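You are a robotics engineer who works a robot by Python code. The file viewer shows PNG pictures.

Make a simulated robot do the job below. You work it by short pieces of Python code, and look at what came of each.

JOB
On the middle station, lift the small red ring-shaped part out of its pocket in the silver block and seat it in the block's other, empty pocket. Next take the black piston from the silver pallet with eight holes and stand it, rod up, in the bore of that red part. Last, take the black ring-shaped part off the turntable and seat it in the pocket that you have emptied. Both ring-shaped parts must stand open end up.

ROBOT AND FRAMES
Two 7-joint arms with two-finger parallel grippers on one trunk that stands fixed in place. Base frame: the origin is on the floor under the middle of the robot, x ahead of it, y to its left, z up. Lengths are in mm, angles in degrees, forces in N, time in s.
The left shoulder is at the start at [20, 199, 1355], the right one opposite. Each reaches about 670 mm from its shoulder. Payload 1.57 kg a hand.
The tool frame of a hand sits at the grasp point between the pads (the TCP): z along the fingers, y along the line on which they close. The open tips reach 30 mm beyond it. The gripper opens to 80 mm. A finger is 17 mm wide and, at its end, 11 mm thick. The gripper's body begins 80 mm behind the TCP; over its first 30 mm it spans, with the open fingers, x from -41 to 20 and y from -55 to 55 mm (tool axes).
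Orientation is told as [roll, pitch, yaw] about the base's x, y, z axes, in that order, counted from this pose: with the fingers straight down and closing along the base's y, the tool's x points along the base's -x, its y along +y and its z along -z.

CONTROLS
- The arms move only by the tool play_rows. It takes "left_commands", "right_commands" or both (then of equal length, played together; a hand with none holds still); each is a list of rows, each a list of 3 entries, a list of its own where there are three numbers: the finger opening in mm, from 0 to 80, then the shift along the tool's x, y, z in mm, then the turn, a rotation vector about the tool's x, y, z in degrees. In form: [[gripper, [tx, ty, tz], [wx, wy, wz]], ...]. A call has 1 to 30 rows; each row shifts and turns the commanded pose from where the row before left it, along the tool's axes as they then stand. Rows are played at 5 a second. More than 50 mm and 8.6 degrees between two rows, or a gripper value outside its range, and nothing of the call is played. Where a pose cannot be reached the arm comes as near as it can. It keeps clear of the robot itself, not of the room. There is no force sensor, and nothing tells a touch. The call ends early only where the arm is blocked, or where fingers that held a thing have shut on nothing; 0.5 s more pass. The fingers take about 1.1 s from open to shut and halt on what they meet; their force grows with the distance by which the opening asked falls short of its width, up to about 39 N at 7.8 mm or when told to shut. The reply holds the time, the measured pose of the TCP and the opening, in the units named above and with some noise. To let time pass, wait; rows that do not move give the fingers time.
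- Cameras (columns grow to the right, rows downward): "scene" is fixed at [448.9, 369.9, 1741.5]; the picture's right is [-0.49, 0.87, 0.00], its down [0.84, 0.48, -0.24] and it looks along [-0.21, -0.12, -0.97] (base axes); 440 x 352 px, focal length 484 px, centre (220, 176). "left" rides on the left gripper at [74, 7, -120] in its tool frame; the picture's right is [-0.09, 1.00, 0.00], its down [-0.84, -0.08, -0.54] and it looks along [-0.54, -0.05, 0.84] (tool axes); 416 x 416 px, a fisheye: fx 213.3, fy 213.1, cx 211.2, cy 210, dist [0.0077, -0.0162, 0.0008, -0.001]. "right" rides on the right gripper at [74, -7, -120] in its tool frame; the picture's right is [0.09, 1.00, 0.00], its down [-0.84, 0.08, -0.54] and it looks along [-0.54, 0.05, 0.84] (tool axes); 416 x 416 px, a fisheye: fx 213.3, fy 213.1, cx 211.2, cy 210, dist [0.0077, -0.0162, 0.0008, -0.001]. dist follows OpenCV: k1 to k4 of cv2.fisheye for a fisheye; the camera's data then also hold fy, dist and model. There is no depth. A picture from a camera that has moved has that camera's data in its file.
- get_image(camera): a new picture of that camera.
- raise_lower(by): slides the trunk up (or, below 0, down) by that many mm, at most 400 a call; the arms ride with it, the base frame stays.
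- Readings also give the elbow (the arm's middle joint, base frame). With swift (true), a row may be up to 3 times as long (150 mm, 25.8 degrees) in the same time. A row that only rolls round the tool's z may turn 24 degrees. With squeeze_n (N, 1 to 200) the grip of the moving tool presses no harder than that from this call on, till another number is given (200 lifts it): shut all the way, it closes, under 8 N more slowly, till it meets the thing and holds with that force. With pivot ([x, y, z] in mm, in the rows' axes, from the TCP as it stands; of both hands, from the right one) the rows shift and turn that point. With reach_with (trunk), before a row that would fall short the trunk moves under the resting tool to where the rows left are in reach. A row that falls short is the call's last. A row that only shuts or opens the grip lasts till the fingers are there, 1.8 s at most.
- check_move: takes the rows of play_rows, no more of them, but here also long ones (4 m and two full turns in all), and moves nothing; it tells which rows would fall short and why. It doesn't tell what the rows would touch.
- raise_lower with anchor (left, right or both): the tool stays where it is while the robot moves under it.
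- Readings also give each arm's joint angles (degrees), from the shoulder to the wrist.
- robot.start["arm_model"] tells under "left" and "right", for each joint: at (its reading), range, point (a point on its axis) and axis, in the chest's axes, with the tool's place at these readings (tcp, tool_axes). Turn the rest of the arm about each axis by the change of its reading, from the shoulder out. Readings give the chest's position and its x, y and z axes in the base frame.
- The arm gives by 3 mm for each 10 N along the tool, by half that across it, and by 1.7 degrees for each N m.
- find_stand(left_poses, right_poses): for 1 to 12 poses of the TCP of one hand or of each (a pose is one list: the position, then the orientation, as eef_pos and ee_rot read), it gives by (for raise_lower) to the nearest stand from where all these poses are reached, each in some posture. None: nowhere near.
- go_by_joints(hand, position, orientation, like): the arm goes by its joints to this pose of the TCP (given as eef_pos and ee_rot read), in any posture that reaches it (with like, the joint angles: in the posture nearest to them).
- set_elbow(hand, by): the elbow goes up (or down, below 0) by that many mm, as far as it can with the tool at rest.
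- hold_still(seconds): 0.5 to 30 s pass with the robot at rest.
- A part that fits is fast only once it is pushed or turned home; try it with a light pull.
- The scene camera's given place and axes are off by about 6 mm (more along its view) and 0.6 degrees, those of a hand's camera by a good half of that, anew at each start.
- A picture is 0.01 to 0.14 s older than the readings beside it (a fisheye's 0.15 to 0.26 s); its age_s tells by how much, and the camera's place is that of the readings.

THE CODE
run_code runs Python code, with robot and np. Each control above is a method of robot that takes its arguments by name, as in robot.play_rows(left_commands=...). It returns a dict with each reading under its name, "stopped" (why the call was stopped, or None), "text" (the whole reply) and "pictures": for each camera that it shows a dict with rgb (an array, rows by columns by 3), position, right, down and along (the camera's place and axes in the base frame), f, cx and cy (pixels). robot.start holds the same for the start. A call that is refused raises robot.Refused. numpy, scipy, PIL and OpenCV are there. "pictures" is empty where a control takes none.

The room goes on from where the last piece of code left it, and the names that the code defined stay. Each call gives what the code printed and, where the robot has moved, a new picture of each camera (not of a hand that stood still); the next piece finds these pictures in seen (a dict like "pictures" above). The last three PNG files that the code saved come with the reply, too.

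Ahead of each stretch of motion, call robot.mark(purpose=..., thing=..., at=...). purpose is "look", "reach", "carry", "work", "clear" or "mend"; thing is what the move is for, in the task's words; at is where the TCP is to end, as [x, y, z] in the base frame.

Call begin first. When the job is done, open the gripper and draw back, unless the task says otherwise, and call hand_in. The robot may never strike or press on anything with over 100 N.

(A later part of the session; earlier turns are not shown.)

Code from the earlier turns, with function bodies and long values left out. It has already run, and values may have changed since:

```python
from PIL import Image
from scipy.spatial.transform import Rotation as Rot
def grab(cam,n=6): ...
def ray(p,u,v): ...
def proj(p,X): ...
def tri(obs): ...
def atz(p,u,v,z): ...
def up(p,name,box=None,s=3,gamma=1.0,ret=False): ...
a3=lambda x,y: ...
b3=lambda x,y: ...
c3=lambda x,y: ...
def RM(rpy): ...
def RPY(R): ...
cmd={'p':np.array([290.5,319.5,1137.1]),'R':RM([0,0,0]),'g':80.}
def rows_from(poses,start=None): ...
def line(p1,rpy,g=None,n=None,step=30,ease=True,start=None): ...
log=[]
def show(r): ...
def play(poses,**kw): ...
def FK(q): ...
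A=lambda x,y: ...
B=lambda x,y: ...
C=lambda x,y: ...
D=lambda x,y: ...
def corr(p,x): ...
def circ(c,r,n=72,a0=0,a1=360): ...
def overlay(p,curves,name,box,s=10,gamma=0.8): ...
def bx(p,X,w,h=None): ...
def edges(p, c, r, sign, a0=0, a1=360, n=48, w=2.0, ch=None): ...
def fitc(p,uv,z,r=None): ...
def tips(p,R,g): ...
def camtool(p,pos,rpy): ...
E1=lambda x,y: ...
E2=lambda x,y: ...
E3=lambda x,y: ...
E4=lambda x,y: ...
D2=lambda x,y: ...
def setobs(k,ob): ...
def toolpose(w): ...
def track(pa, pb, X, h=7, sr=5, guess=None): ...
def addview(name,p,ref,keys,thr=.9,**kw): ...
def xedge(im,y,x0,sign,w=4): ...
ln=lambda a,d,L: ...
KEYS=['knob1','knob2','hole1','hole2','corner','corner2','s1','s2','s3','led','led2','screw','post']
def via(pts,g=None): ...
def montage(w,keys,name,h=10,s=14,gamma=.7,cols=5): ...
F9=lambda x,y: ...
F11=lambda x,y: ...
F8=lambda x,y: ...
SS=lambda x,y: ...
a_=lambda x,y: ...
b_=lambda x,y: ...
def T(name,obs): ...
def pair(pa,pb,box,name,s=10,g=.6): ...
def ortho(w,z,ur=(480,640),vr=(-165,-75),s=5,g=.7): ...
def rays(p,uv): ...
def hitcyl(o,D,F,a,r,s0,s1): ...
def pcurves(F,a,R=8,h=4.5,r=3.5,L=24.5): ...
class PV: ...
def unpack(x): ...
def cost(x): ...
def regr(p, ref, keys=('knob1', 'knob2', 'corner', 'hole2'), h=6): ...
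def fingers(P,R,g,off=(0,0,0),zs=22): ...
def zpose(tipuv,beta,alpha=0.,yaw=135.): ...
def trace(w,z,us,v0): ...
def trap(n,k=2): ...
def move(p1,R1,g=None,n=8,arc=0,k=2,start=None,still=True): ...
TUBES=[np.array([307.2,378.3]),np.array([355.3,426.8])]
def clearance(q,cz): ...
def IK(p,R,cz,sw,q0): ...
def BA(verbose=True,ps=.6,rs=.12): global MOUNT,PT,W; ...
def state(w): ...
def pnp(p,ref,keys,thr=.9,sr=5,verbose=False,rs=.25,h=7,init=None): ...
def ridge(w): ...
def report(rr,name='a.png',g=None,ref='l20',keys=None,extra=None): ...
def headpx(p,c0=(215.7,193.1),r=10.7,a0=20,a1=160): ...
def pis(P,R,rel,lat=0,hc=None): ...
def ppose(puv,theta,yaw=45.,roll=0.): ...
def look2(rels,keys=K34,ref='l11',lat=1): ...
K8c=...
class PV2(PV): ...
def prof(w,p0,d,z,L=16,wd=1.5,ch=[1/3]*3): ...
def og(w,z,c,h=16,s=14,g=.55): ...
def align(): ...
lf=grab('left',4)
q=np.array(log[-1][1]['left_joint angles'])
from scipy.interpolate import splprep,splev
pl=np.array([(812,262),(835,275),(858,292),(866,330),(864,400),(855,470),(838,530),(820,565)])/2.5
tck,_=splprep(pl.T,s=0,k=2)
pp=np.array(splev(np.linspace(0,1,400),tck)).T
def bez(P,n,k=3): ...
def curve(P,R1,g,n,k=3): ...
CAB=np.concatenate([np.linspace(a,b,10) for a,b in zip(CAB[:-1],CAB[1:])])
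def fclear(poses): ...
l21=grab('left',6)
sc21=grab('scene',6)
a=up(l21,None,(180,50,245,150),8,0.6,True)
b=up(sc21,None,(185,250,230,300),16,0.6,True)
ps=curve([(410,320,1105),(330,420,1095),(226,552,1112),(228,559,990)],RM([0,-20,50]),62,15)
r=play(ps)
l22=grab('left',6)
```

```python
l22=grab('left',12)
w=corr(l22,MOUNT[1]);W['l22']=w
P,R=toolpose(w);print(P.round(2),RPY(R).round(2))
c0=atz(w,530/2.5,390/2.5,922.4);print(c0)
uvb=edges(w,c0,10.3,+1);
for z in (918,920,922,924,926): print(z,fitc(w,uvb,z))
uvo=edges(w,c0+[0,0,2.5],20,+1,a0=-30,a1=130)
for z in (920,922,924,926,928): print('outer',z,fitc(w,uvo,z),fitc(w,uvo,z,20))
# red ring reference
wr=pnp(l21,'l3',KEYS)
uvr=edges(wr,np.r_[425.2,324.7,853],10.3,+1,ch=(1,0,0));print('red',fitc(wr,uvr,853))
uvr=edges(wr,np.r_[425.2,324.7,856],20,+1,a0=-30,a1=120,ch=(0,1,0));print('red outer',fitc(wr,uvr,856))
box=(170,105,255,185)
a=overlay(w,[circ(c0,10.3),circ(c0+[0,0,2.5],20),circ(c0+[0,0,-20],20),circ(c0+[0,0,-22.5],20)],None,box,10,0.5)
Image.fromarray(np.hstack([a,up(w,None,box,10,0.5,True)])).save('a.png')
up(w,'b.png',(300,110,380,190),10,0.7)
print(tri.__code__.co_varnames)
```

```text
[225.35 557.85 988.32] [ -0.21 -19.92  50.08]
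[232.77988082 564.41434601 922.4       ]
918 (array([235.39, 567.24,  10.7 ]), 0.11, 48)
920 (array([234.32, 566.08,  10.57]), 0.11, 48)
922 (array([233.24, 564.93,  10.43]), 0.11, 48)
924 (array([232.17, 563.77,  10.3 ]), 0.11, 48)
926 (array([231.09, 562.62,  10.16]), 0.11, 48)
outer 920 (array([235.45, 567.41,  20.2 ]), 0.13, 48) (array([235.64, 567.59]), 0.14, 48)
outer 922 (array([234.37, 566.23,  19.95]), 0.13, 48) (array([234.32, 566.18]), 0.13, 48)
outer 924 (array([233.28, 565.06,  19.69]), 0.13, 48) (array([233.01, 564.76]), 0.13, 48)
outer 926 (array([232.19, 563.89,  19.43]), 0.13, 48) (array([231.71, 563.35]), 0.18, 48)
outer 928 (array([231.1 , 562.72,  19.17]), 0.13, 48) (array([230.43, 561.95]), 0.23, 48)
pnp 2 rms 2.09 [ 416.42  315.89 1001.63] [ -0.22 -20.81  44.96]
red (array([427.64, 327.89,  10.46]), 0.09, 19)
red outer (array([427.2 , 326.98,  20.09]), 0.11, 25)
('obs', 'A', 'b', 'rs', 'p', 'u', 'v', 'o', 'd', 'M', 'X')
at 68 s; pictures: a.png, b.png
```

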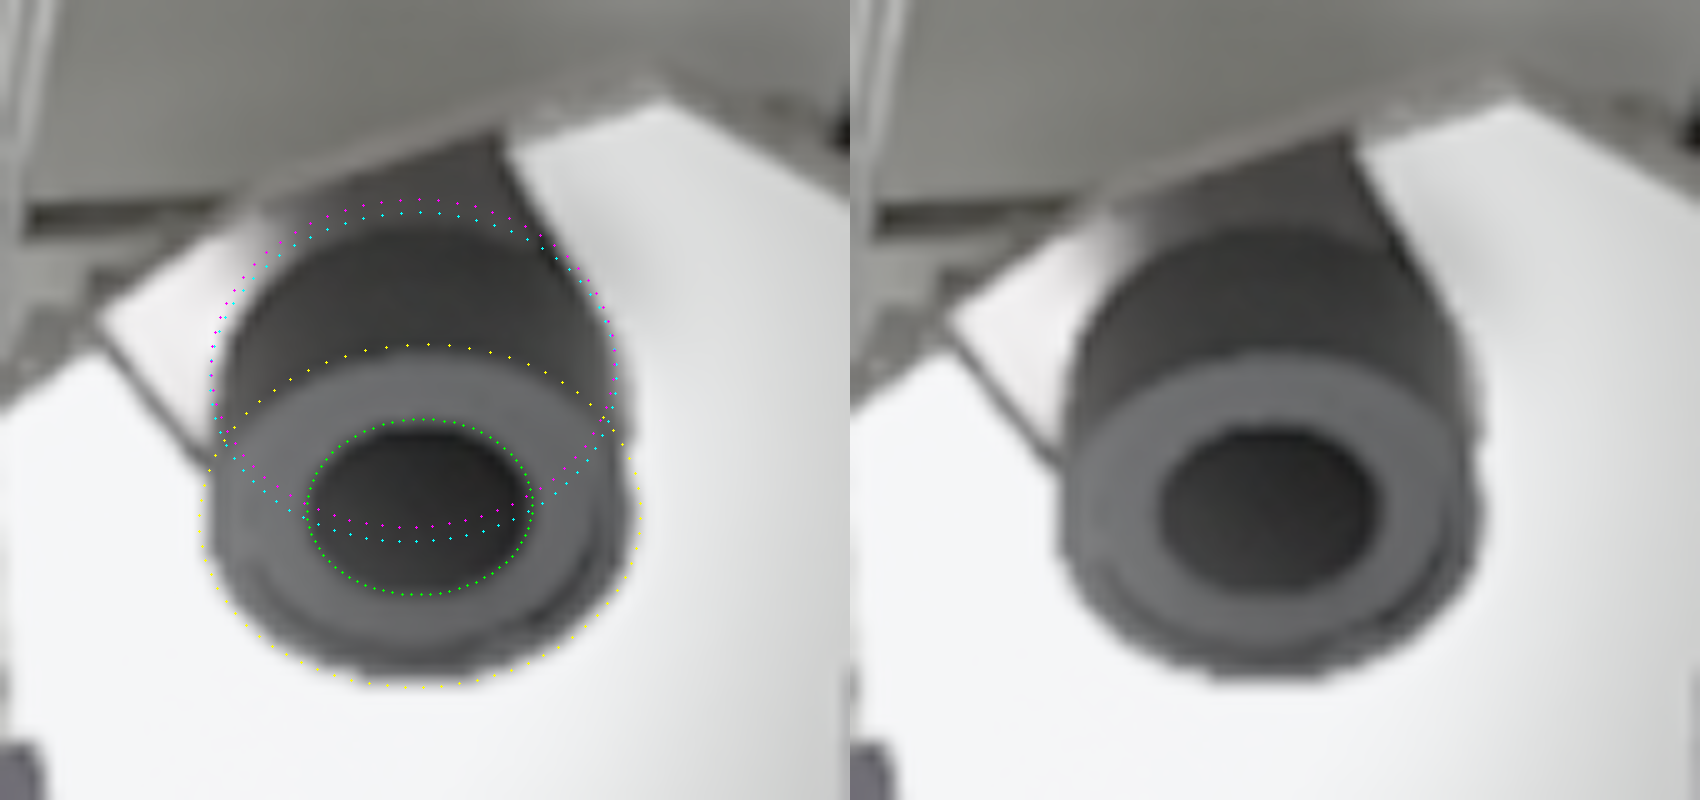

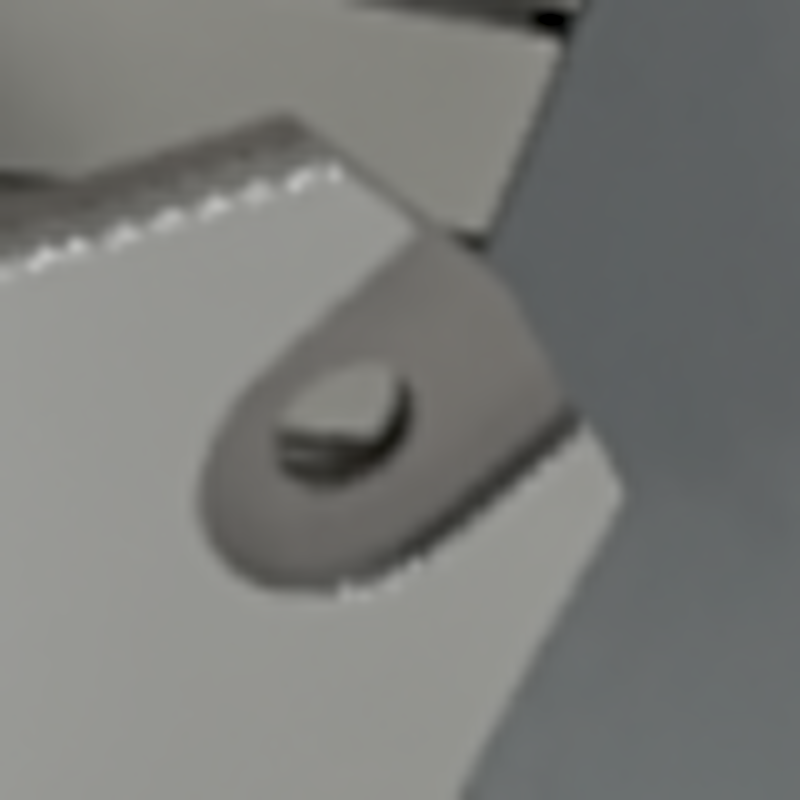

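```python
rs=[robot.get_image(camera='left') for i in range(12)]
print(np.mean([r['left_eef_pos'] for r in rs],0),np.std([r['left_eef_pos'] for r in rs],0),np.mean([r['left_ee_rot'] for r in rs],0))
ws={**W['sc'],'rgb':sc21['rgb']}
ue=edges(ws,np.r_[234,566,921],10.3,+1,w=1.5)
for z in (916,918,920,922,924): print('scene bore',z,fitc(ws,ue,z),'hand',fitc(w,uvb,z))
for k in ('l0','l1'):
    ue=edges(W[k],np.r_[234,566,921],10.3,+1,w=1.5)
    for z in (918,920,922): print(k,z,fitc(W[k],ue,z))
c1=np.r_[234.3,566.1,922.5]
un=edges(w,c1,20,-1,a0=180,a1=280)
uf=edges(w,c1,20,+1,a0=-40,a1=140)
for z in (920,922,924): print('top all',z,fitc(w,np.r_[un,uf],z),fitc(w,un,z,20))
ub=edges(w,c1-[0,0,22.5],20,+1,a0=200,a1=310)
for z in (896,898,900,902): print('bottom',z,fitc(w,ub,z),fitc(w,ub,z,20))
a=overlay(w,[circ(c1-[0,0,2.5],10.5),circ(c1,20),circ(c1-[0,0,22.5],20),circ(c1-[0,0,25],20)],'a.png',box,12,0.5)
```

```text
Traceback (most recent call last):
  File "code70", line 2, in <module>
    print(np.mean([r['left_eef_pos'] for r in rs],0),np.std([r['left_eef_pos'] for r in rs],0),np.mean([r['left_ee_rot'] for r in rs],0))
                   ~^^^^^^^^^^^^^^^^
KeyError: 'left_eef_pos'
at 68 s; pictures: none, as the robot has not moved
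```

```python
print(l22['poss'].std(0), [k for k in rs[0].keys()])
ws={**W['sc'],'rgb':sc21['rgb']}
ue=edges(ws,np.r_[234,566,921],10.3,+1,w=1.5)
for z in (916,918,920,922,924): print('scene bore',z,fitc(ws,ue,z),'hand',fitc(w,uvb,z))
for k in ('l0','l1'):
    ue=edges(W[k],np.r_[234,566,921],10.3,+1,w=1.5)
    for z in (918,920,922): print(k,z,fitc(W[k],ue,z))
c1=np.r_[234.3,566.1,922.5]
un=edges(w,c1,20,-1,a0=180,a1=280)
uf=edges(w,c1,20,+1,a0=-40,a1=140)
for z in (920,922,924): print('top all',z,fitc(w,np.r_[un,uf],z),fitc(w,un,z,20))
ub=edges(w,c1-[0,0,22.5],20,+1,a0=200,a1=310)
for z in (896,898,900,902): print('bottom',z,fitc(w,ub,z),fitc(w,ub,z,20))
a=overlay(w,[circ(c1-[0,0,2.5],10.5),circ(c1,20),circ(c1-[0,0,22.5],20),circ(c1-[0,0,25],20)],'a.png',box,12,0.5)
for c,r in log[-12:]:
    if r.get('pictures') and 'left' in r['pictures']:
        print((toolpose(corr(r['pictures']['left'],MOUNT[1]))[0]-r['left_eef_pos']).round(1),(np.array(r['left_eef_pos'])-c['p']).round(1))
```

```text
[0. 0. 0.] ['stopped', 'text', 'taken', 'pictures']
scene bore 916 (array([232.52, 567.41,  10.63]), 0.19, 48) hand (array([236.47, 568.39,  10.84]), 0.11, 48)
scene bore 918 (array([233.04, 566.91,  10.6 ]), 0.19, 48) hand (array([235.39, 567.24,  10.7 ]), 0.11, 48)
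scene bore 920 (array([233.56, 566.42,  10.57]), 0.19, 48) hand (array([234.32, 566.08,  10.57]), 0.11, 48)
scene bore 922 (array([234.08, 565.92,  10.55]), 0.19, 48) hand (array([233.24, 564.93,  10.43]), 0.11, 48)
scene bore 924 (array([234.6 , 565.42,  10.52]), 0.19, 48) hand (array([232.17, 563.77,  10.3 ]), 0.11, 48)
l0 918 (array([234.26, 569.53,  10.55]), 0.12, 48)
l0 920 (array([234.15, 568.09,  10.48]), 0.12, 48)
l0 922 (array([234.04, 566.65,  10.42]), 0.12, 48)
l1 918 (array([232.85, 571.77,  10.51]), 0.15, 48)
l1 920 (array([233.22, 569.56,  10.44]), 0.15, 48)
l1 922 (array([233.58, 567.35,  10.38]), 0.15, 48)
top all 920 (array([235.72, 567.73,  19.92]), 0.12, 96) (array([235.76, 567.83]), 0.1, 48)
top all 922 (array([234.63, 566.55,  19.67]), 0.12, 96) (array([234.84, 566.88]), 0.11, 48)
top all 924 (array([233.54, 565.37,  19.42]), 0.12, 96) (array([233.92, 565.92]), 0.1, 48)
bottom 896 (array([236.66, 568.85,  20.73]), 0.09, 48) (array([236.41, 568.05]), 0.09, 48)
bottom 898 (array([235.7 , 567.81,  20.51]), 0.09, 48) (array([235.53, 567.27]), 0.09, 48)
bottom 900 (array([234.74, 566.78,  20.28]), 0.09, 48) (array([234.65, 566.48]), 0.08, 48)
bottom 902 (array([233.78, 565.75,  20.05]), 0.09, 48) (array([233.77, 565.7 ]), 0.09, 48)
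at 68 s; pictures: a.png
```

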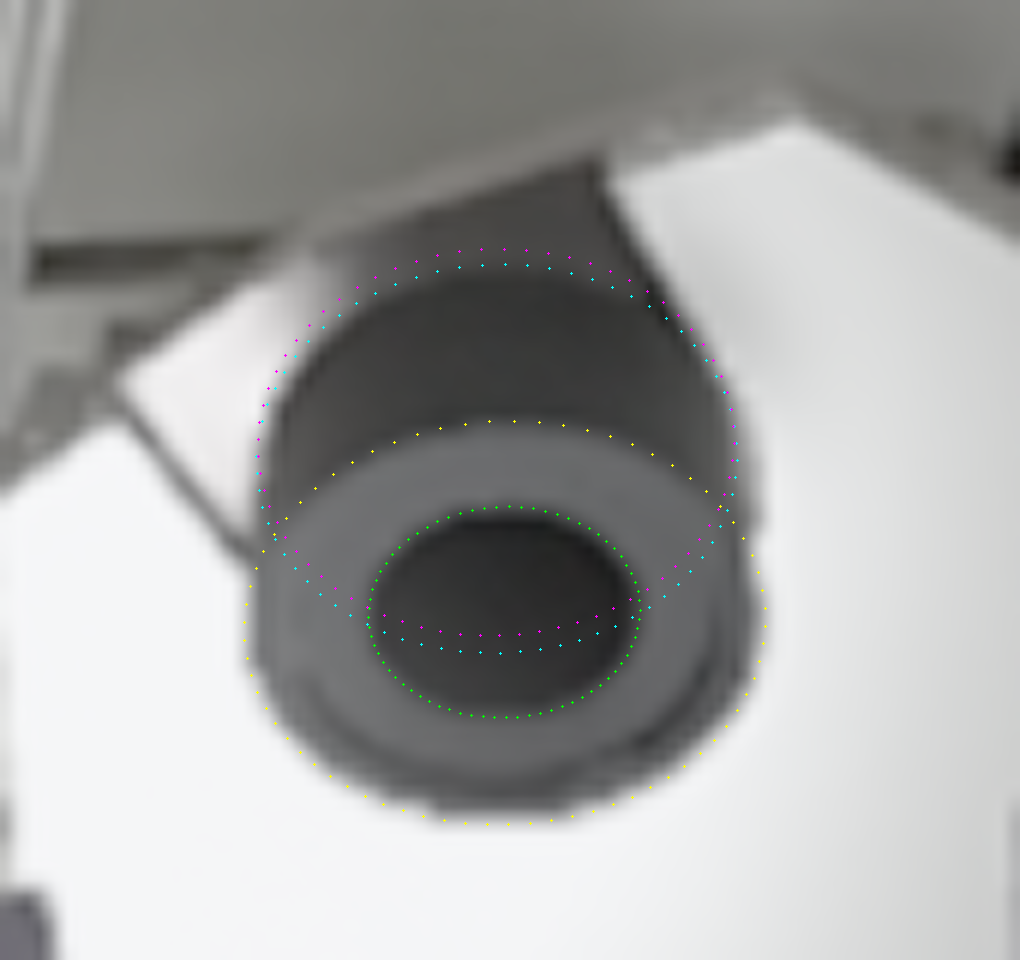

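```python
robot.mark(purpose='reach',thing='black ring-shaped part',at=[232,561.6,946])
r=play(move([232.05,561.6,946],cmd['R'],54,n=5))
l23=grab('left',10);w=corr(l23,MOUNT[1]);W['l23']=w
P,R=toolpose(w);print(P.round(2),RPY(R).round(2))
cg=P+[4.5,5.36,-21]
uvb=edges(w,cg-[0,0,2.7],10.45,+1,w=3)
for dz in (-2,-1,0,1,2):
    f=fitc(w,uvb,cg[2]-2.7+dz);print(dz,f,(f[0][:2]-P[:2]).round(2))
box=(150,110,290,250)
overlay(w,[circ(cg-[0,0,2.7],10.45),circ(cg,20),circ(cg-[0,0,22.5],20),fingers(P,R,r['left_finger_gap'])],'a.png',box,8,0.5);
```

```text
{'stopped': None, 'clock': 69.3, 'left_eef_pos': [232.2, 560.2, 944.3], 'left_ee_rot': [-0.3, -19.8, 50.1], 'left_finger_gap': 54.6, 'left_joint angles': [73.6, 98.0, -107.2, 87.0, 77.0, -41.8, 49.0], 'left_elbow': [8.4, 437.4, 1262.1], 'chest position': [-0.8, 0.1, 1266.3]}
cmd [232.05 561.6  946.  ] [  0. -20.  50.] 54
[231.46 559.92 944.91] [ -0.32 -19.86  50.15]
-2 (array([236.5 , 568.02,  10.77]), 0.1, 48) [5.04 8.1 ]
-1 (array([235.8 , 567.23,  10.68]), 0.1, 48) [4.34 7.31]
0 (array([235.09, 566.44,  10.59]), 0.09, 48) [3.63 6.52]
1 (array([234.39, 565.65,  10.49]), 0.09, 48) [2.93 5.73]
2 (array([233.69, 564.86,  10.4 ]), 0.09, 48) [2.23 4.94]
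at 69 s; pictures: scene, left, a.png
```

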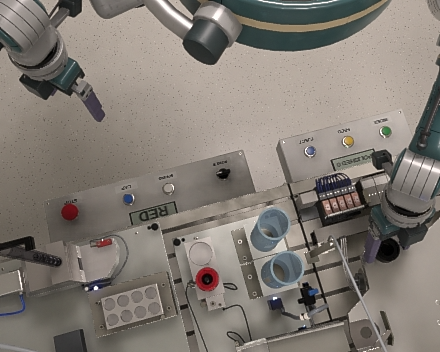

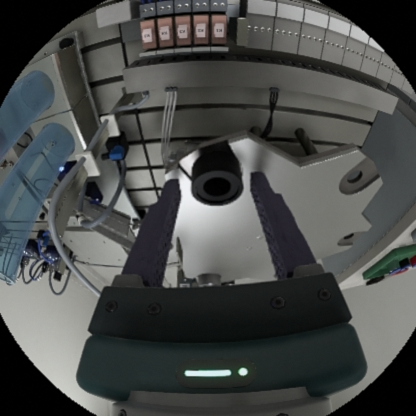

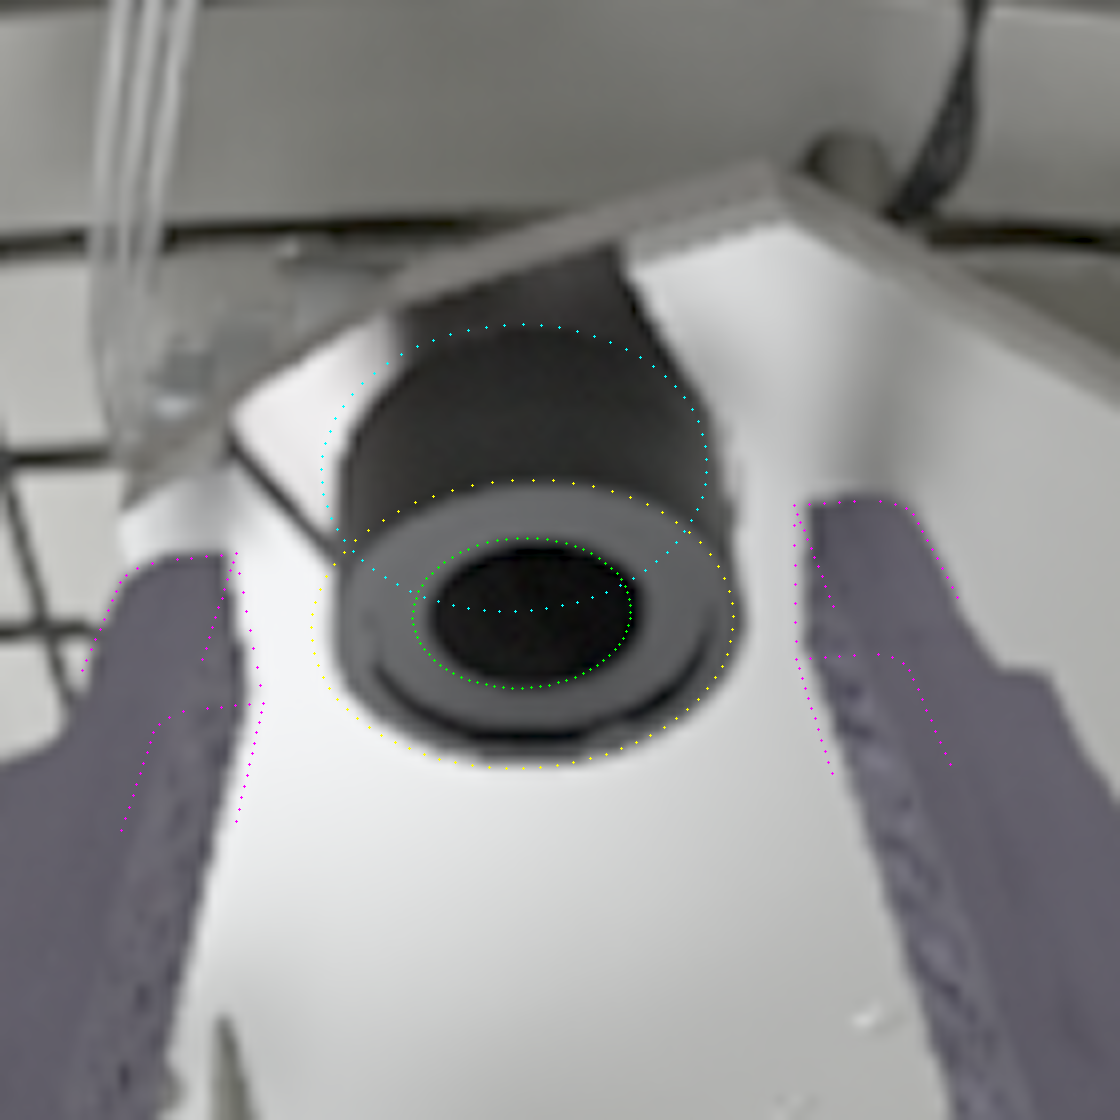

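```python
p=cmd['p']+[-1.2,0.8,0.6]
robot.mark(purpose='reach',thing='black ring-shaped part',at=p.round(1).tolist())
r=play(via([p],49)+via([p],0),squeeze_n=20)
l24=grab('left',10);w=corr(l24,MOUNT[1]);W['l24']=w
P,R=toolpose(w);print(P.round(2),RPY(R).round(2))
cg=P+[4.5,5.36,-21]
uvb=edges(w,cg-[0,0,2.7],10.45,+1,w=3)
for dz in (-2,-1,0,1,2):
    f=fitc(w,uvb,cg[2]-2.7+dz);print(dz,f,(f[0][:2]-P[:2]).round(2))
overlay(w,[circ(cg-[0,0,2.7],10.45),circ(cg,20),circ(cg-[0,0,22.5],20),fingers(P,R,r['left_finger_gap'])],'a.png',box,8,0.5);
```

```text
{'stopped': None, 'clock': 70.6, 'left_eef_pos': [230.6, 562.5, 945.5], 'left_ee_rot': [-0.3, -19.8, 50.1], 'left_finger_gap': 39.1, 'left_joint angles': [73.6, 98.3, -107.0, 87.0, 77.2, -42.0, 48.5], 'left_elbow': [9.5, 440.5, 1263.5], 'chest position': [-0.8, 0.1, 1266.3]}
cmd [230.85 562.4  946.6 ] [  0. -20.  50.] 0
[230.73 560.49 944.53] [ -0.26 -19.98  50.11]
-2 (array([236.14, 566.78,  10.7 ]), 0.08, 48) [5.41 6.29]
-1 (array([235.43, 566.01,  10.6 ]), 0.08, 48) [4.7  5.52]
0 (array([234.72, 565.23,  10.51]), 0.08, 48) [3.99 4.74]
1 (array([234.02, 564.45,  10.42]), 0.08, 48) [3.29 3.96]
2 (array([233.31, 563.68,  10.32]), 0.08, 48) [2.58 3.19]
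at 71 s; pictures: scene, left, a.png
```

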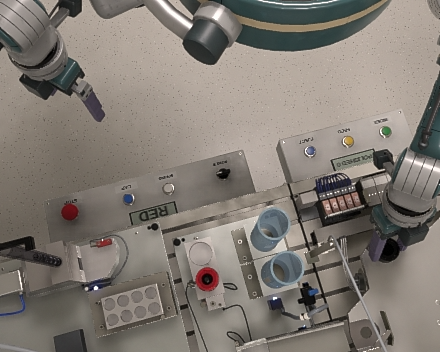

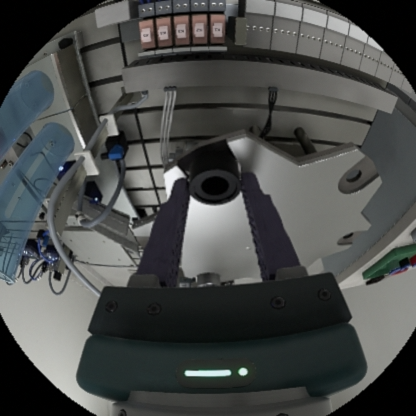

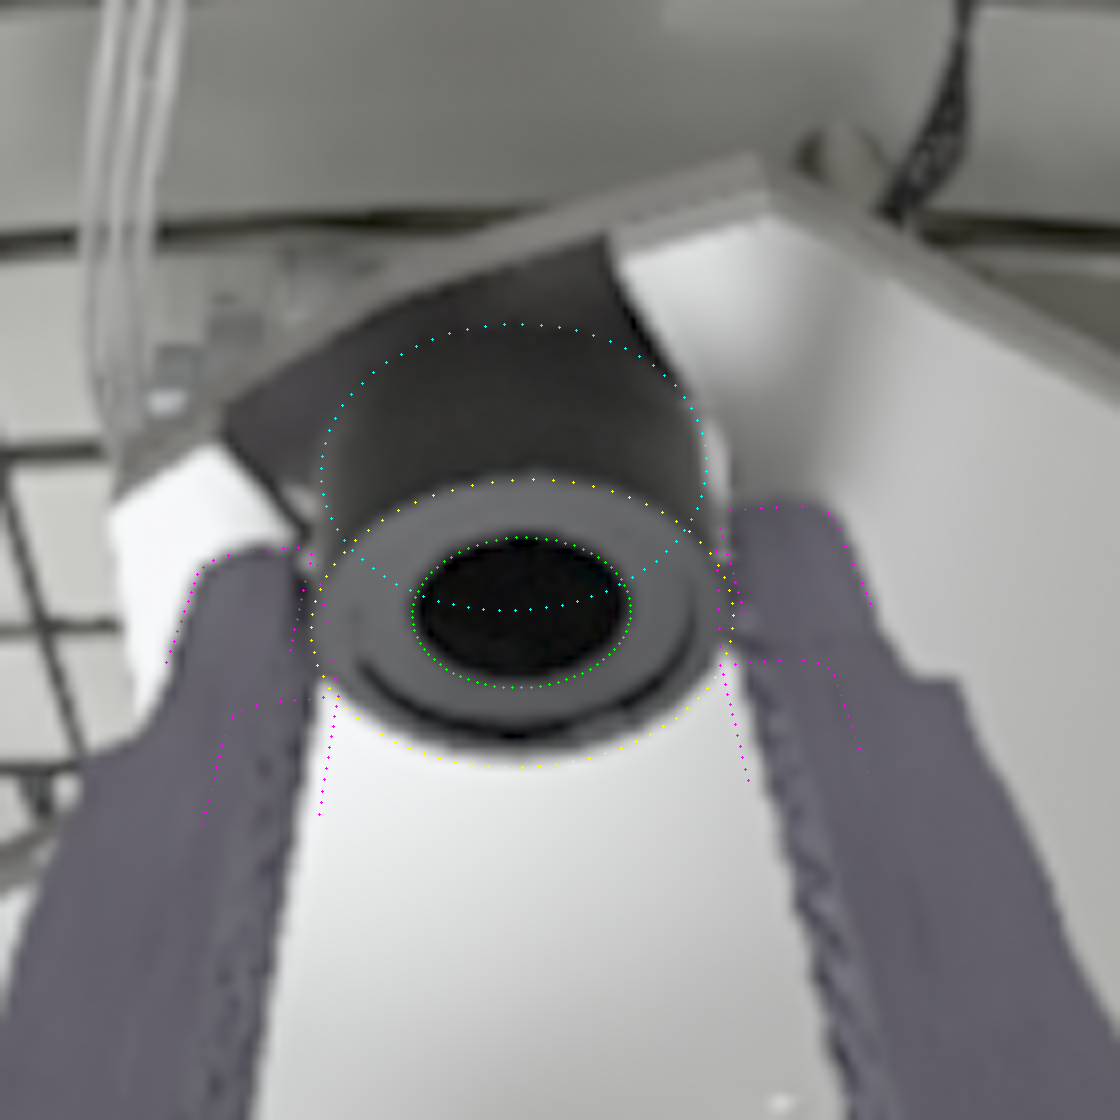

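```python
q=np.array([57.0, 49.0, -85.0, 91.0, 45.0, -72.0, 97.0])
for sw in (30,0,-30,-60,-80,-100):
    qq,c=IK(np.array([387,287,875.]),RM([0,-20,45]),1266.3,sw,q);print(sw,qq.round(0),round(c,2),clearance(qq,1266.3)['fore'],clearance(qq,1266.3)['hand'])
uv24=uvb.mean(0)
robot.mark(purpose='carry',thing='black ring-shaped part',at=[387,287,874.5])
r=play(move(cmd['p']+[-1,-1,45],cmd['R'],0,n=5))
l25=grab('left',8);w=corr(l25,MOUNT[1]);P,R=toolpose(w);cg=P+[3.7,4.4,-20.5]
uvb=edges(w,cg-[0,0,2.7],10.45,+1,w=3);print(uv24,uvb.mean(0),len(uvb))
overlay(w,[circ(cg-[0,0,2.7],10.45),circ(cg,20),circ(cg-[0,0,22.5],20)],'a.png',box,8,0.5);
ps=curve([(226,556,1135),(300,420,1110),(385,284,1190),(386,285,1040),(387.1,286.9,892)],RM([0,-20,45]),0,20,4)
print([p[0].round(0).tolist() for p in ps]);print(fclear(ps))
def rclear(poses):
    o=[]
    for p,R,g in poses:
        F=circ(p+[4,4,-43],20)
        dt=min(np.hypot(np.maximum(0,np.linalg.norm(F[:,:2]-t,axis=1)-25),np.maximum(0,F[:,2]-1009)).min() for t in TUBES)
        dc=np.linalg.norm(F[:,None]-CAB[None],axis=2).min();o.append((round(dt),round(dc)))
    return o
print(rclear(ps));print(robot.check_move(left_commands=rows_from(ps))['text'])
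```

```text
30 [  81.   41. -126.   86.   59.  -52.  110.] 0.0 131.1 101.6
0 [ 55.  47. -85.  86.  45. -69.  96.] 0.0 116.4 101.6
-30 [ 31.  38. -46.  86.  28. -82.  78.] 0.0 107.6 101.6
-60 [ 19.  22. -17.  86.   9. -88.  58.] 0.0 118.1 101.6
-80 [ 17.   9.  -1.  86.  -5. -89.  44.] 0.0 129.0 101.6
-100 [ 19.  -4.  14.  86. -19. -86.  30.] 0.0 135.4 101.7
{'stopped': None, 'clock': 72.0, 'left_eef_pos': [228.1, 561.1, 991.9], 'left_ee_rot': [-0.3, -19.8, 50.1], 'left_finger_gap': 39.1, 'left_joint angles': [76.1, 103.9, -98.5, 92.3, 77.7, -52.7, 45.2], 'left_elbow': [-12.2, 436.6, 1271.6], 'chest position': [-0.8, 0.1, 1266.3]}
cmd [229.85 561.4  991.6 ] [  0. -20.  50.] 0
[215.17462164 186.38716253] [215.12809726 186.13222497] 48
[[230.0, 561.0, 999.0], [230.0, 559.0, 1012.0], [232.0, 554.0, 1032.0], [237.0, 542.0, 1057.0], [248.0, 520.0, 1080.0], [263.0, 494.0, 1097.0], [279.0, 465.0, 1109.0], [295.0, 436.0, 1116.0], [312.0, 406.0, 1119.0], [330.0, 376.0, 1117.0], [347.0, 348.0, 1108.0], [362.0, 323.0, 1089.0], [373.0, 305.0, 1062.0], [380.0, 295.0, 1030.0], [384.0, 289.0, 996.0], [386.0, 287.0, 961.0], [387.0, 287.0, 934.0], [387.0, 287.0, 913.0], [387.0, 287.0, 899.0], [387.0, 287.0, 892.0], [387.0, 287.0, 892.0]]
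[(147, 83), (146, 82), (141, 79), (131, 75), (114, 74), (98, 81), (87, 93), (81, 108), (79, 125), (77, 143), (70, 162), (66, 176), (67, 184), (75, 189), (81, 193), (84, 199), (85, 202), (85, 204), (85, 207), (85, 209), (85, 209)]
[(139, 81), (138, 76), (133, 68), (120, 60), (101, 57), (82, 63), (69, 74), (65, 90), (67, 108), (65, 126), (56, 145), (50, 161), (54, 172), (66, 180), (72, 188), (75, 199), (76, 210), (76, 220), (76, 227), (76, 231), (76, 231)]
left hand would fall short: row 9, 10 (row 9: the arm would meet the robot's body; short by 34.0 mm and 0.0 degrees; another posture of the arm reaches the last pose; with reach_with the robot looks for a place from which the rows are in reach)
at 72 s; pictures: scene, left, a.png
```

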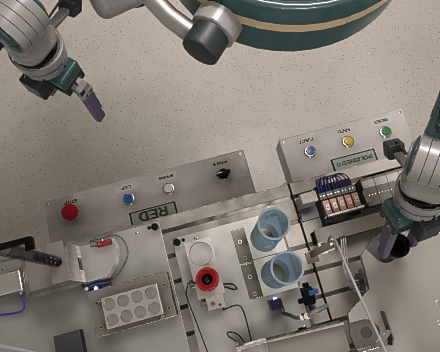

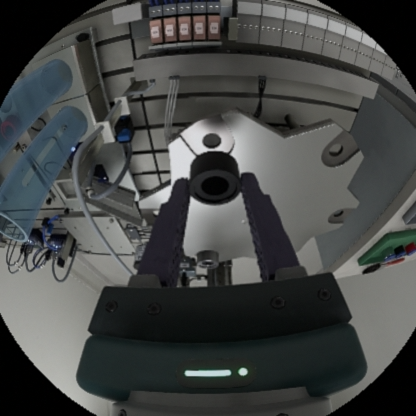

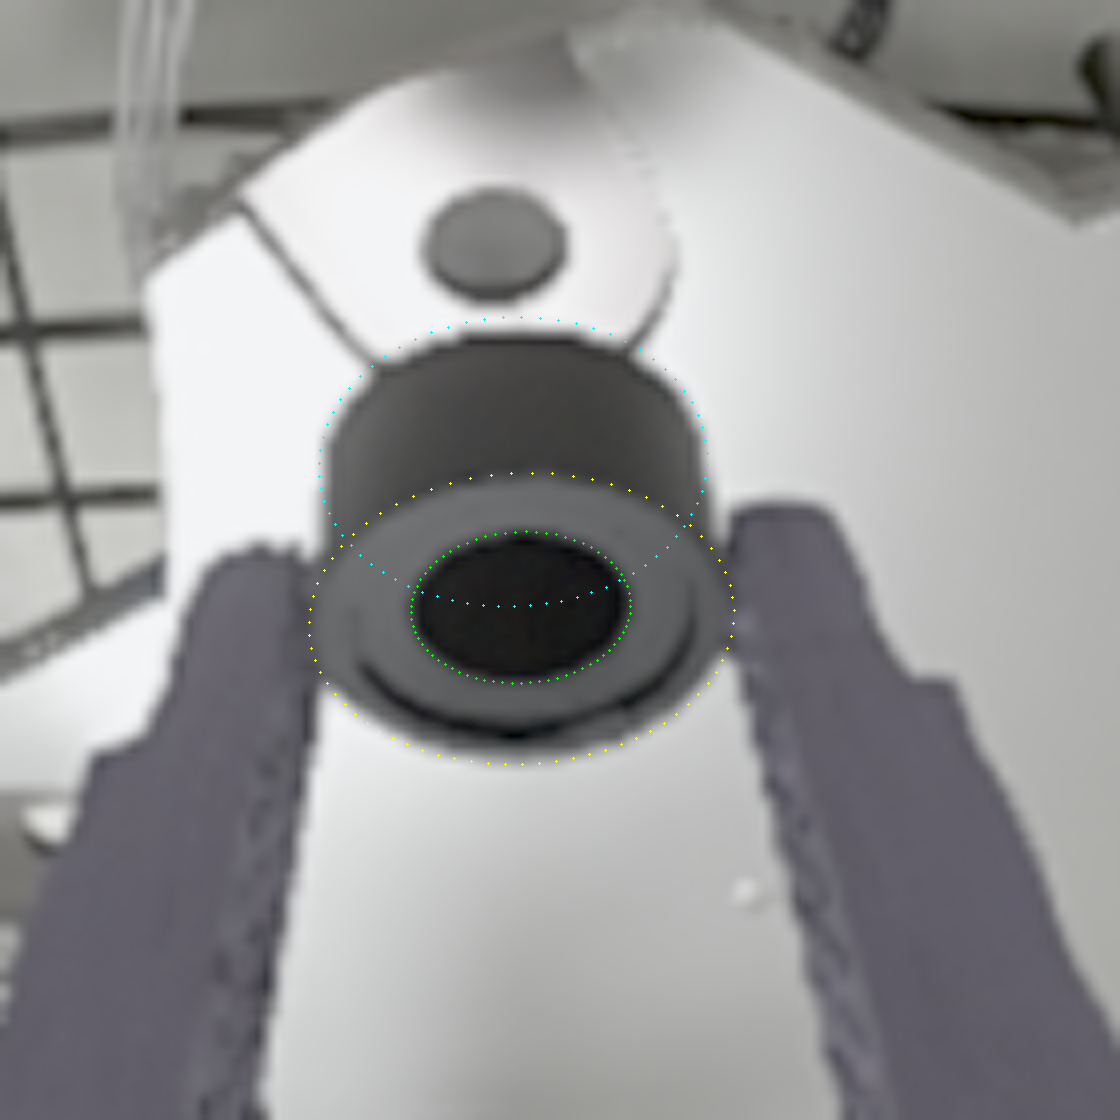

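```python
ps=curve([(232,562,1125),(325,445,1100),(402,300,1165),(386,285,1040),(387.1,286.9,892)],RM([0,-20,45]),0,20,4)
print([p[0].round(0).tolist() for p in ps]);print(fclear(ps))
print(rclear(ps));print(robot.check_move(left_commands=rows_from(ps))['text'])
```

```text
[[230.0, 561.0, 998.0], [231.0, 560.0, 1012.0], [235.0, 556.0, 1031.0], [243.0, 546.0, 1054.0], [258.0, 525.0, 1076.0], [275.0, 501.0, 1090.0], [293.0, 474.0, 1100.0], [311.0, 446.0, 1105.0], [328.0, 418.0, 1107.0], [345.0, 389.0, 1104.0], [360.0, 360.0, 1096.0], [372.0, 334.0, 1080.0], [381.0, 313.0, 1055.0], [385.0, 300.0, 1025.0], [387.0, 292.0, 992.0], [387.0, 288.0, 959.0], [387.0, 287.0, 932.0], [387.0, 287.0, 912.0], [387.0, 287.0, 899.0], [387.0, 287.0, 892.0], [387.0, 287.0, 892.0]]
[(147, 83), (146, 82), (141, 78), (129, 71), (110, 66), (90, 69), (74, 79), (67, 94), (67, 113), (65, 133), (61, 152), (60, 169), (65, 180), (75, 187), (81, 193), (84, 198), (85, 202), (85, 205), (85, 207), (85, 209), (85, 209)]
[(139, 81), (138, 76), (132, 68), (119, 57), (96, 48), (74, 51), (58, 61), (53, 76), (55, 96), (52, 117), (46, 136), (44, 154), (54, 168), (66, 178), (72, 188), (75, 200), (76, 211), (76, 220), (76, 227), (76, 231), (76, 231)]
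every row is in reach
at 72 s; pictures: scene
```

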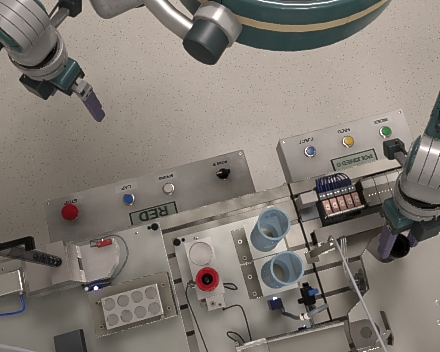

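```python
robot.mark(purpose='carry',thing='black ring-shaped part',at=[387,287,874.5])
r=play(ps)
l26=grab('left',10)
w=pnp(l26,'l8',K8c,thr=.85,verbose=True);w2=pnp(l26,'l3',KEYS,thr=.85,verbose=True)
P,R=toolpose(w);cg=P+[4.1,4.1,-20.5]
box2=(140,90,290,240)
a=overlay(w,[circ(cg-[0,0,2.7],10.45),circ(cg,20),circ(cg-[0,0,22.5],20),circ([391.2,291,839.5],21.5),circ([391.2,291,831.5],21.5)],None,box2,6,0.6)
Image.fromarray(np.hstack([a,up(w,None,box2,6,0.6,True)])).save('a.png')
```

```text
{'stopped': None, 'clock': 76.4, 'left_eef_pos': [386.8, 286.6, 891.2], 'left_ee_rot': [0.0, -20.3, 45.2], 'left_finger_gap': 39.1, 'left_joint angles': [62.2, 48.0, -92.8, 88.9, 48.7, -68.5, 99.0], 'left_elbow': [181.3, 359.5, 1180.5], 'chest position': [-0.8, 0.1, 1267.3]}
cmd [387.1 286.9 892. ] [ -0. -20.  45.] 0
pnp 6 rms 0.27 [387.86 286.16 891.91] [  0.13 -20.53  45.16]
{'knob2': 0.3, 's3': 0.4, 's4': 0.5, 'led': 0.3, 'led2': 0.3, 'h8': 0.4}
pnp 8 rms 3.77 [387.28 285.98 892.7 ] [  0.08 -20.47  45.33]
{'knob1': 0.2, 'knob2': 0.2, 'hole1': 0.2, 'hole2': 0.7, 'corner': 15.0, 's1': 0.3, 'led': 0.1, 'led2': 0.4}
at 76 s; pictures: scene, left, a.png
```

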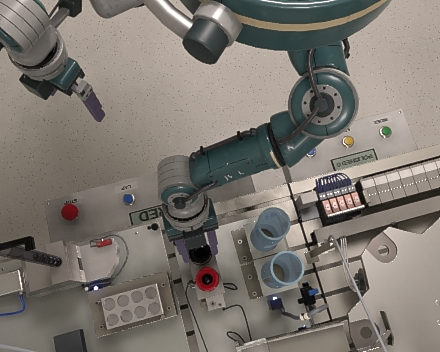

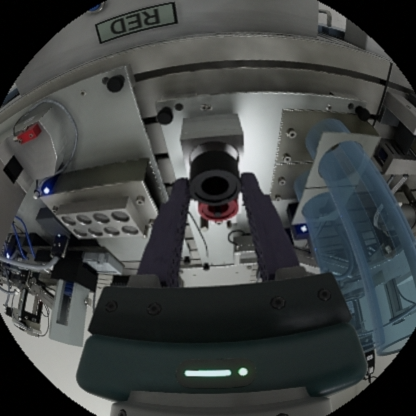

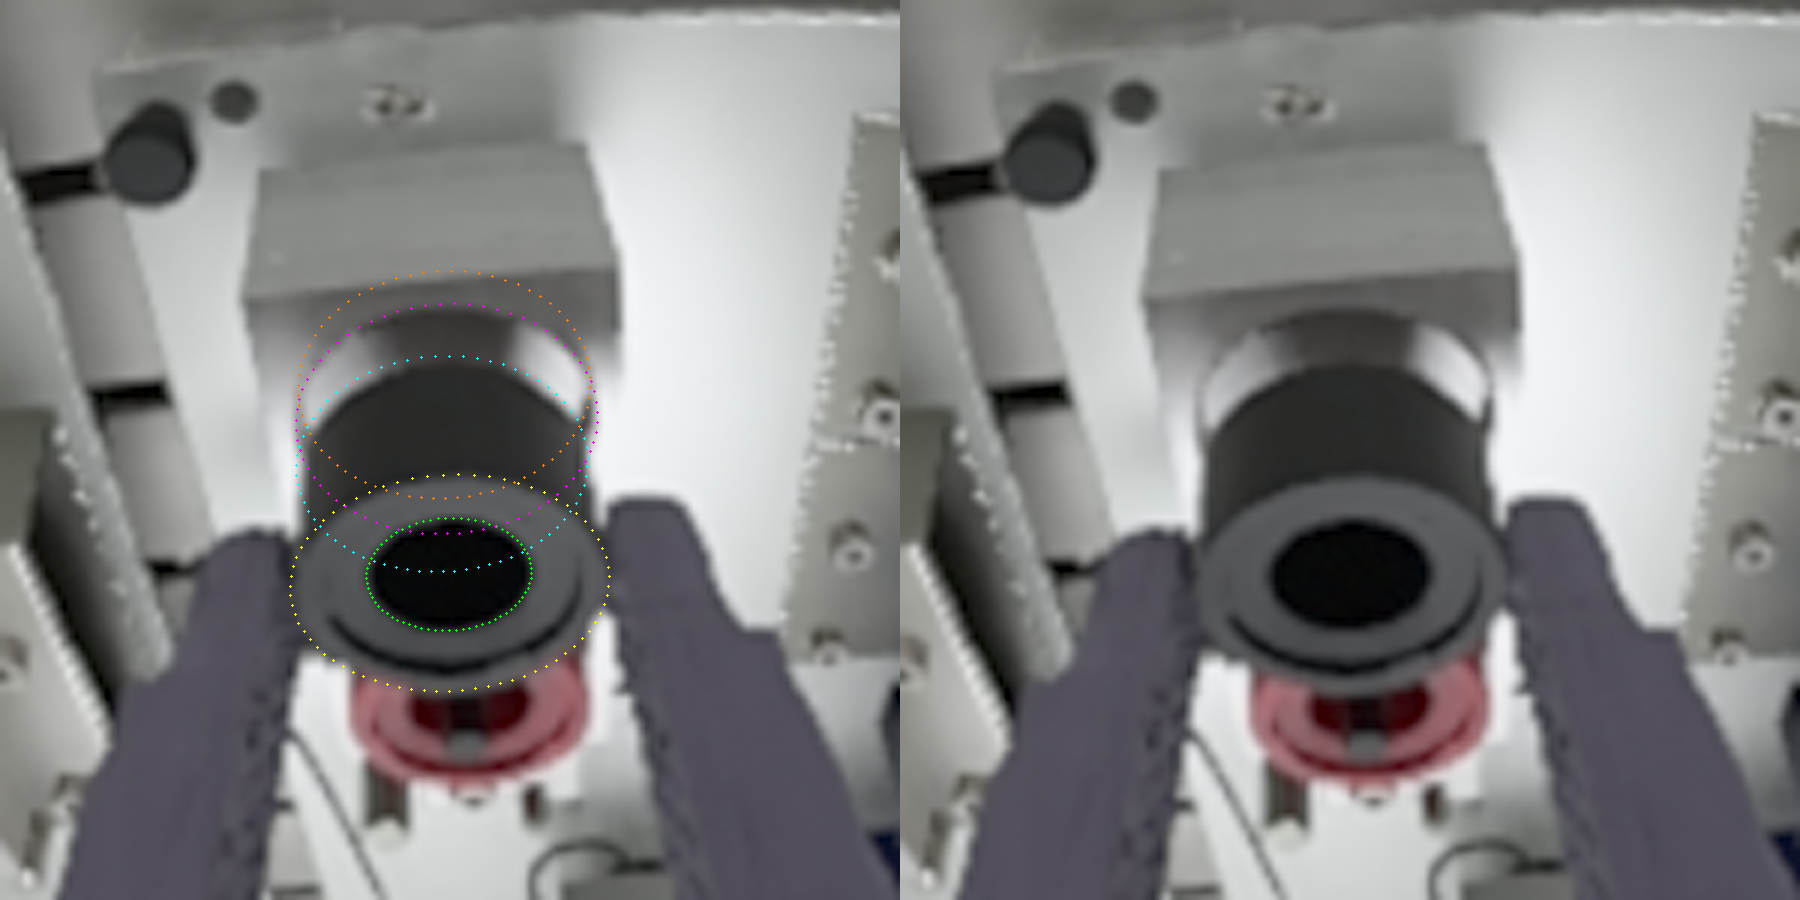

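```python
w=pnp(l26,'l3',[k for k in KEYS if k!='corner'],thr=.85);W['l26']=w
P,R=toolpose(w);cg=P+[4.1,4.1,-20.5]
uvb=edges(w,cg-[0,0,2.7],10.45,+1,w=3)
for dz in (-2,-1,0,1): print('bore',round(cg[2]-2.7+dz,1),fitc(w,uvb,cg[2]-2.7+dz))
ub=np.r_[edges(w,cg-[0,0,22],19.7,+1,a0=145,a1=305,n=60)]
for z in (847,848,849,850,851): print('bottom',z,fitc(w,ub,z))
pk=np.r_[edges(w,[391.4,291.2,839.5],21.3,+1,a0=205,a1=245,n=16),edges(w,[391.4,291.2,839.5],21.3,+1,a0=125,a1=150,n=10),edges(w,[391.4,291.2,839.5],21.3,-1,a0=165,a1=190,n=10),edges(w,[391.4,291.2,839.5],21.3,-1,a0=265,a1=290,n=10)]
print('pocket',fitc(w,pk,839.5),fitc(w,pk,839.5,21),fitc(w,pk,839.5,21.5))
sc26=grab('scene',10);ws={**W['sc'],'rgb':sc26['rgb']}
ue=edges(ws,cg-[0,0,2.7],10.45,+1,a0=-40,a1=130,w=1.5);print('scene bore',fitc(ws,ue,cg[2]-2.7,10.5))
ue=edges(ws,cg,19.8,+1,a0=-10,a1=100,w=1.5);print('scene outer',fitc(ws,ue,cg[2],19.8))
ue=edges(ws,[425.2,324.7,853],10.45,+1,w=1.5,ch=(1,0,0));print('scene red bore',fitc(ws,ue,853))
b3=(180,235,230,300)
a=overlay(ws,[circ(cg-[0,0,2.7],10.45),circ(cg,20),circ([391.2,291,839.5],21.5),circ([425.2,324.7,853],10.45)],None,b3,14,0.5)
Image.fromarray(np.hstack([a,up(ws,None,b3,14,0.5,True)])).save('a.png')
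# the empty pocket in the earlier close picture
wl=pnp(lf,'l8',K8c,thr=.85)
pk=np.r_[edges(wl,[391.2,291,839.5],21.3,+1,a0=-40,a1=130,n=40,w=1.5),edges(wl,[391.2,291,839.5],21.3,+1,a0=130,a1=160,n=8,w=1.5),edges(wl,[391.2,291,839.5],21.3,+1,a0=290,a1=320,n=8,w=1.5)]
print('pocket earlier',fitc(wl,pk,839.5))
b4=(165,80,260,160)
overlay(wl,[circ([391.2,291,839.5],21.3),circ([391.2,291,831.5],21.3)],'b.png',b4,10,0.8);
```

```text
pnp 7 rms 0.21 [387.55 286.04 892.77] [  0.15 -20.36  45.28]
bore 867.6 (array([393.08, 291.77,  10.67]), 0.08, 48)
bore 868.6 (array([392.3 , 291.04,  10.58]), 0.08, 48)
bore 869.6 (array([391.53, 290.3 ,  10.48]), 0.07, 48)
bore 870.6 (array([390.75, 289.57,  10.39]), 0.07, 48)
bottom 847 (array([394.08, 292.88,  20.45]), 0.12, 56)
bottom 848 (array([393.42, 292.26,  20.3 ]), 0.12, 56)
bottom 849 (array([392.76, 291.63,  20.15]), 0.12, 56)
bottom 850 (array([392.1 , 291.  ,  19.99]), 0.12, 56)
bottom 851 (array([391.44, 290.38,  19.84]), 0.12, 56)
pocket (array([391.36, 291.34,  21.14]), 0.08, 46) (array([391.21, 291.25]), 0.12, 46) (array([391.75, 291.54]), 0.14, 46)
scene bore (array([391.77, 291.26]), 0.32, 48)
scene outer (array([391.49, 290.62]), 0.19, 48)
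scene red bore (array([425.54, 325.25,   9.84]), 0.17, 48)
pnp 11 rms 0.18 [414.51 313.91 888.52] [ -0.26 -20.93  44.96]
pocket earlier (array([390.56, 290.35,  21.65]), 0.23, 51)
at 76 s; pictures: a.png, b.png
```

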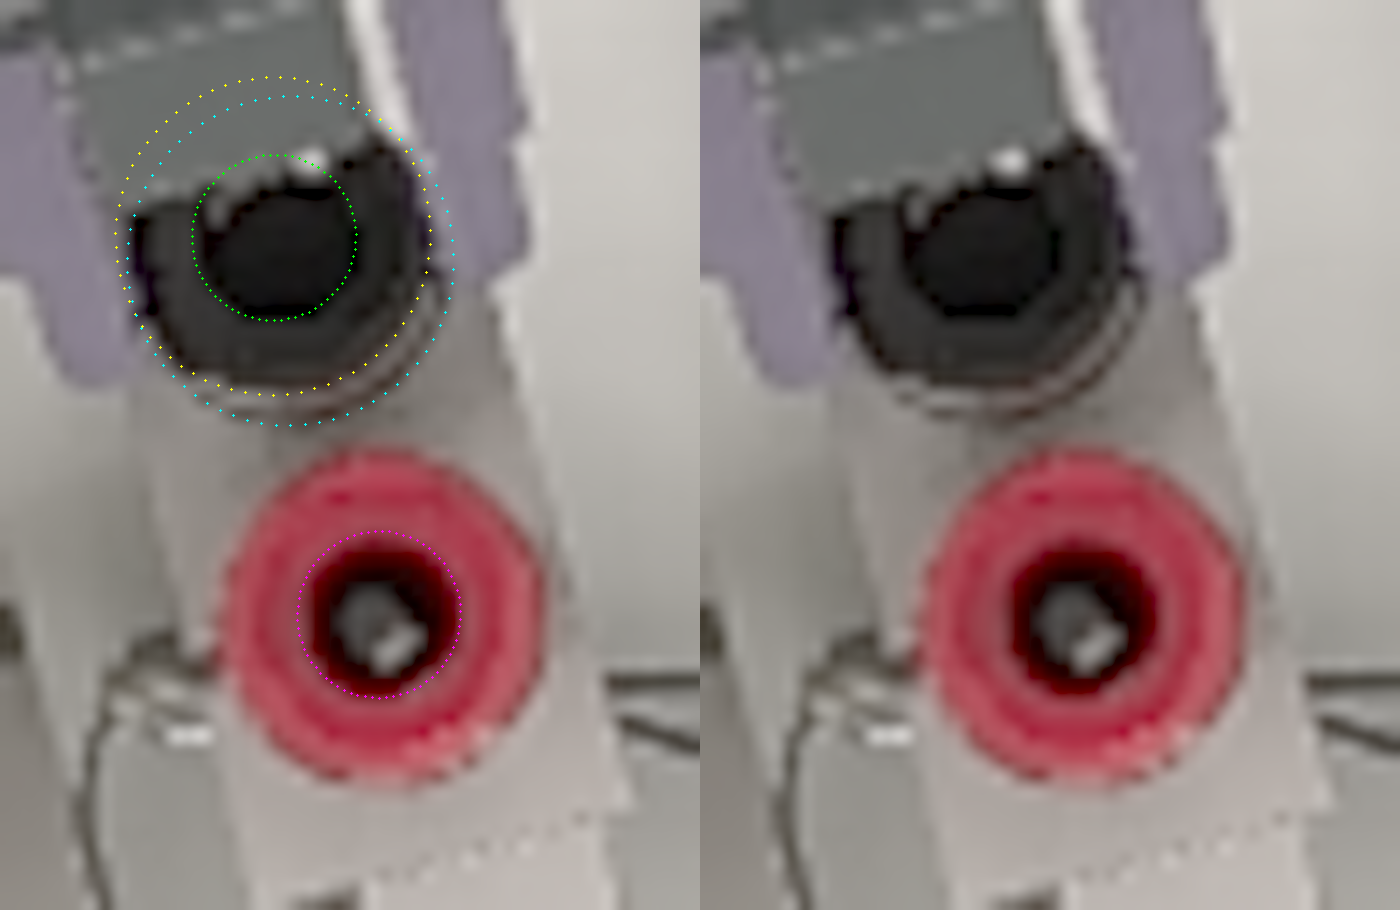

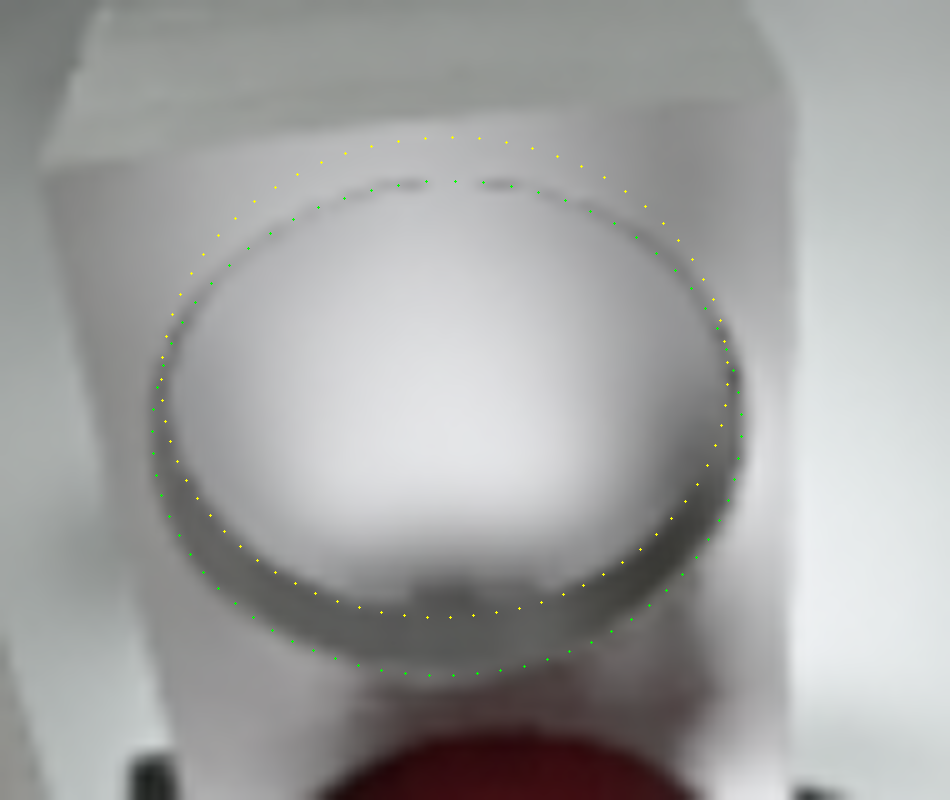

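```python
x,y=cmd['p'][:2]+[-0.5,0.5]
robot.mark(purpose='carry',thing='black ring-shaped part',at=[float(x),float(y),873])
r=play(via([(x,y,z) for z in (888,883.5,880,877,874.5,873,873)],0))
l27=grab('left',10)
w=pnp(l27,'l3',[k for k in KEYS if k!='corner'],thr=.85);W['l27']=w
P,R=toolpose(w);cg=P+[4.1,4.1,-20.5]
uvb=edges(w,cg-[0,0,2.7],10.45,+1,w=3);print(uv24,uvb.mean(0))
for dz in (-2,-1,0,1,2): print('bore',round(cg[2]-2.7+dz,1),fitc(w,uvb,cg[2]-2.7+dz))
a=overlay(w,[circ(cg-[0,0,2.7],10.45),circ(cg,20),circ(np.r_[cg[:2],839.5],20),circ([391.2,291,839.5],21.3)],None,box2,6,0.6)
Image.fromarray(np.hstack([a,up(w,None,box2,6,0.6,True)])).save('a.png')
```

```text
{'stopped': None, 'clock': 77.9, 'left_eef_pos': [387.5, 286.7, 874.7], 'left_ee_rot': [-0.1, -20.4, 45.3], 'left_finger_gap': 39.1, 'left_joint angles': [60.1, 46.3, -93.0, 85.4, 47.4, -65.9, 99.1], 'left_elbow': [178.8, 353.2, 1173.3], 'chest position': [-0.0, 0.1, 1267.9]}
cmd [386.6 287.4 873. ] [ -0. -20.  45.] 0
pnp 8 rms 0.31 [387.57 286.57 874.12] [  0.03 -20.22  45.29]
[215.17462164 186.38716253] [215.00964317 186.08356957]
bore 848.9 (array([393.08, 292.2 ,  10.65]), 0.07, 48)
bore 849.9 (array([392.31, 291.47,  10.56]), 0.07, 48)
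bore 850.9 (array([391.54, 290.75,  10.47]), 0.07, 48)
bore 851.9 (array([390.76, 290.02,  10.37]), 0.07, 48)
bore 852.9 (array([389.99, 289.29,  10.28]), 0.07, 48)
at 78 s; pictures: scene, left, a.png
```

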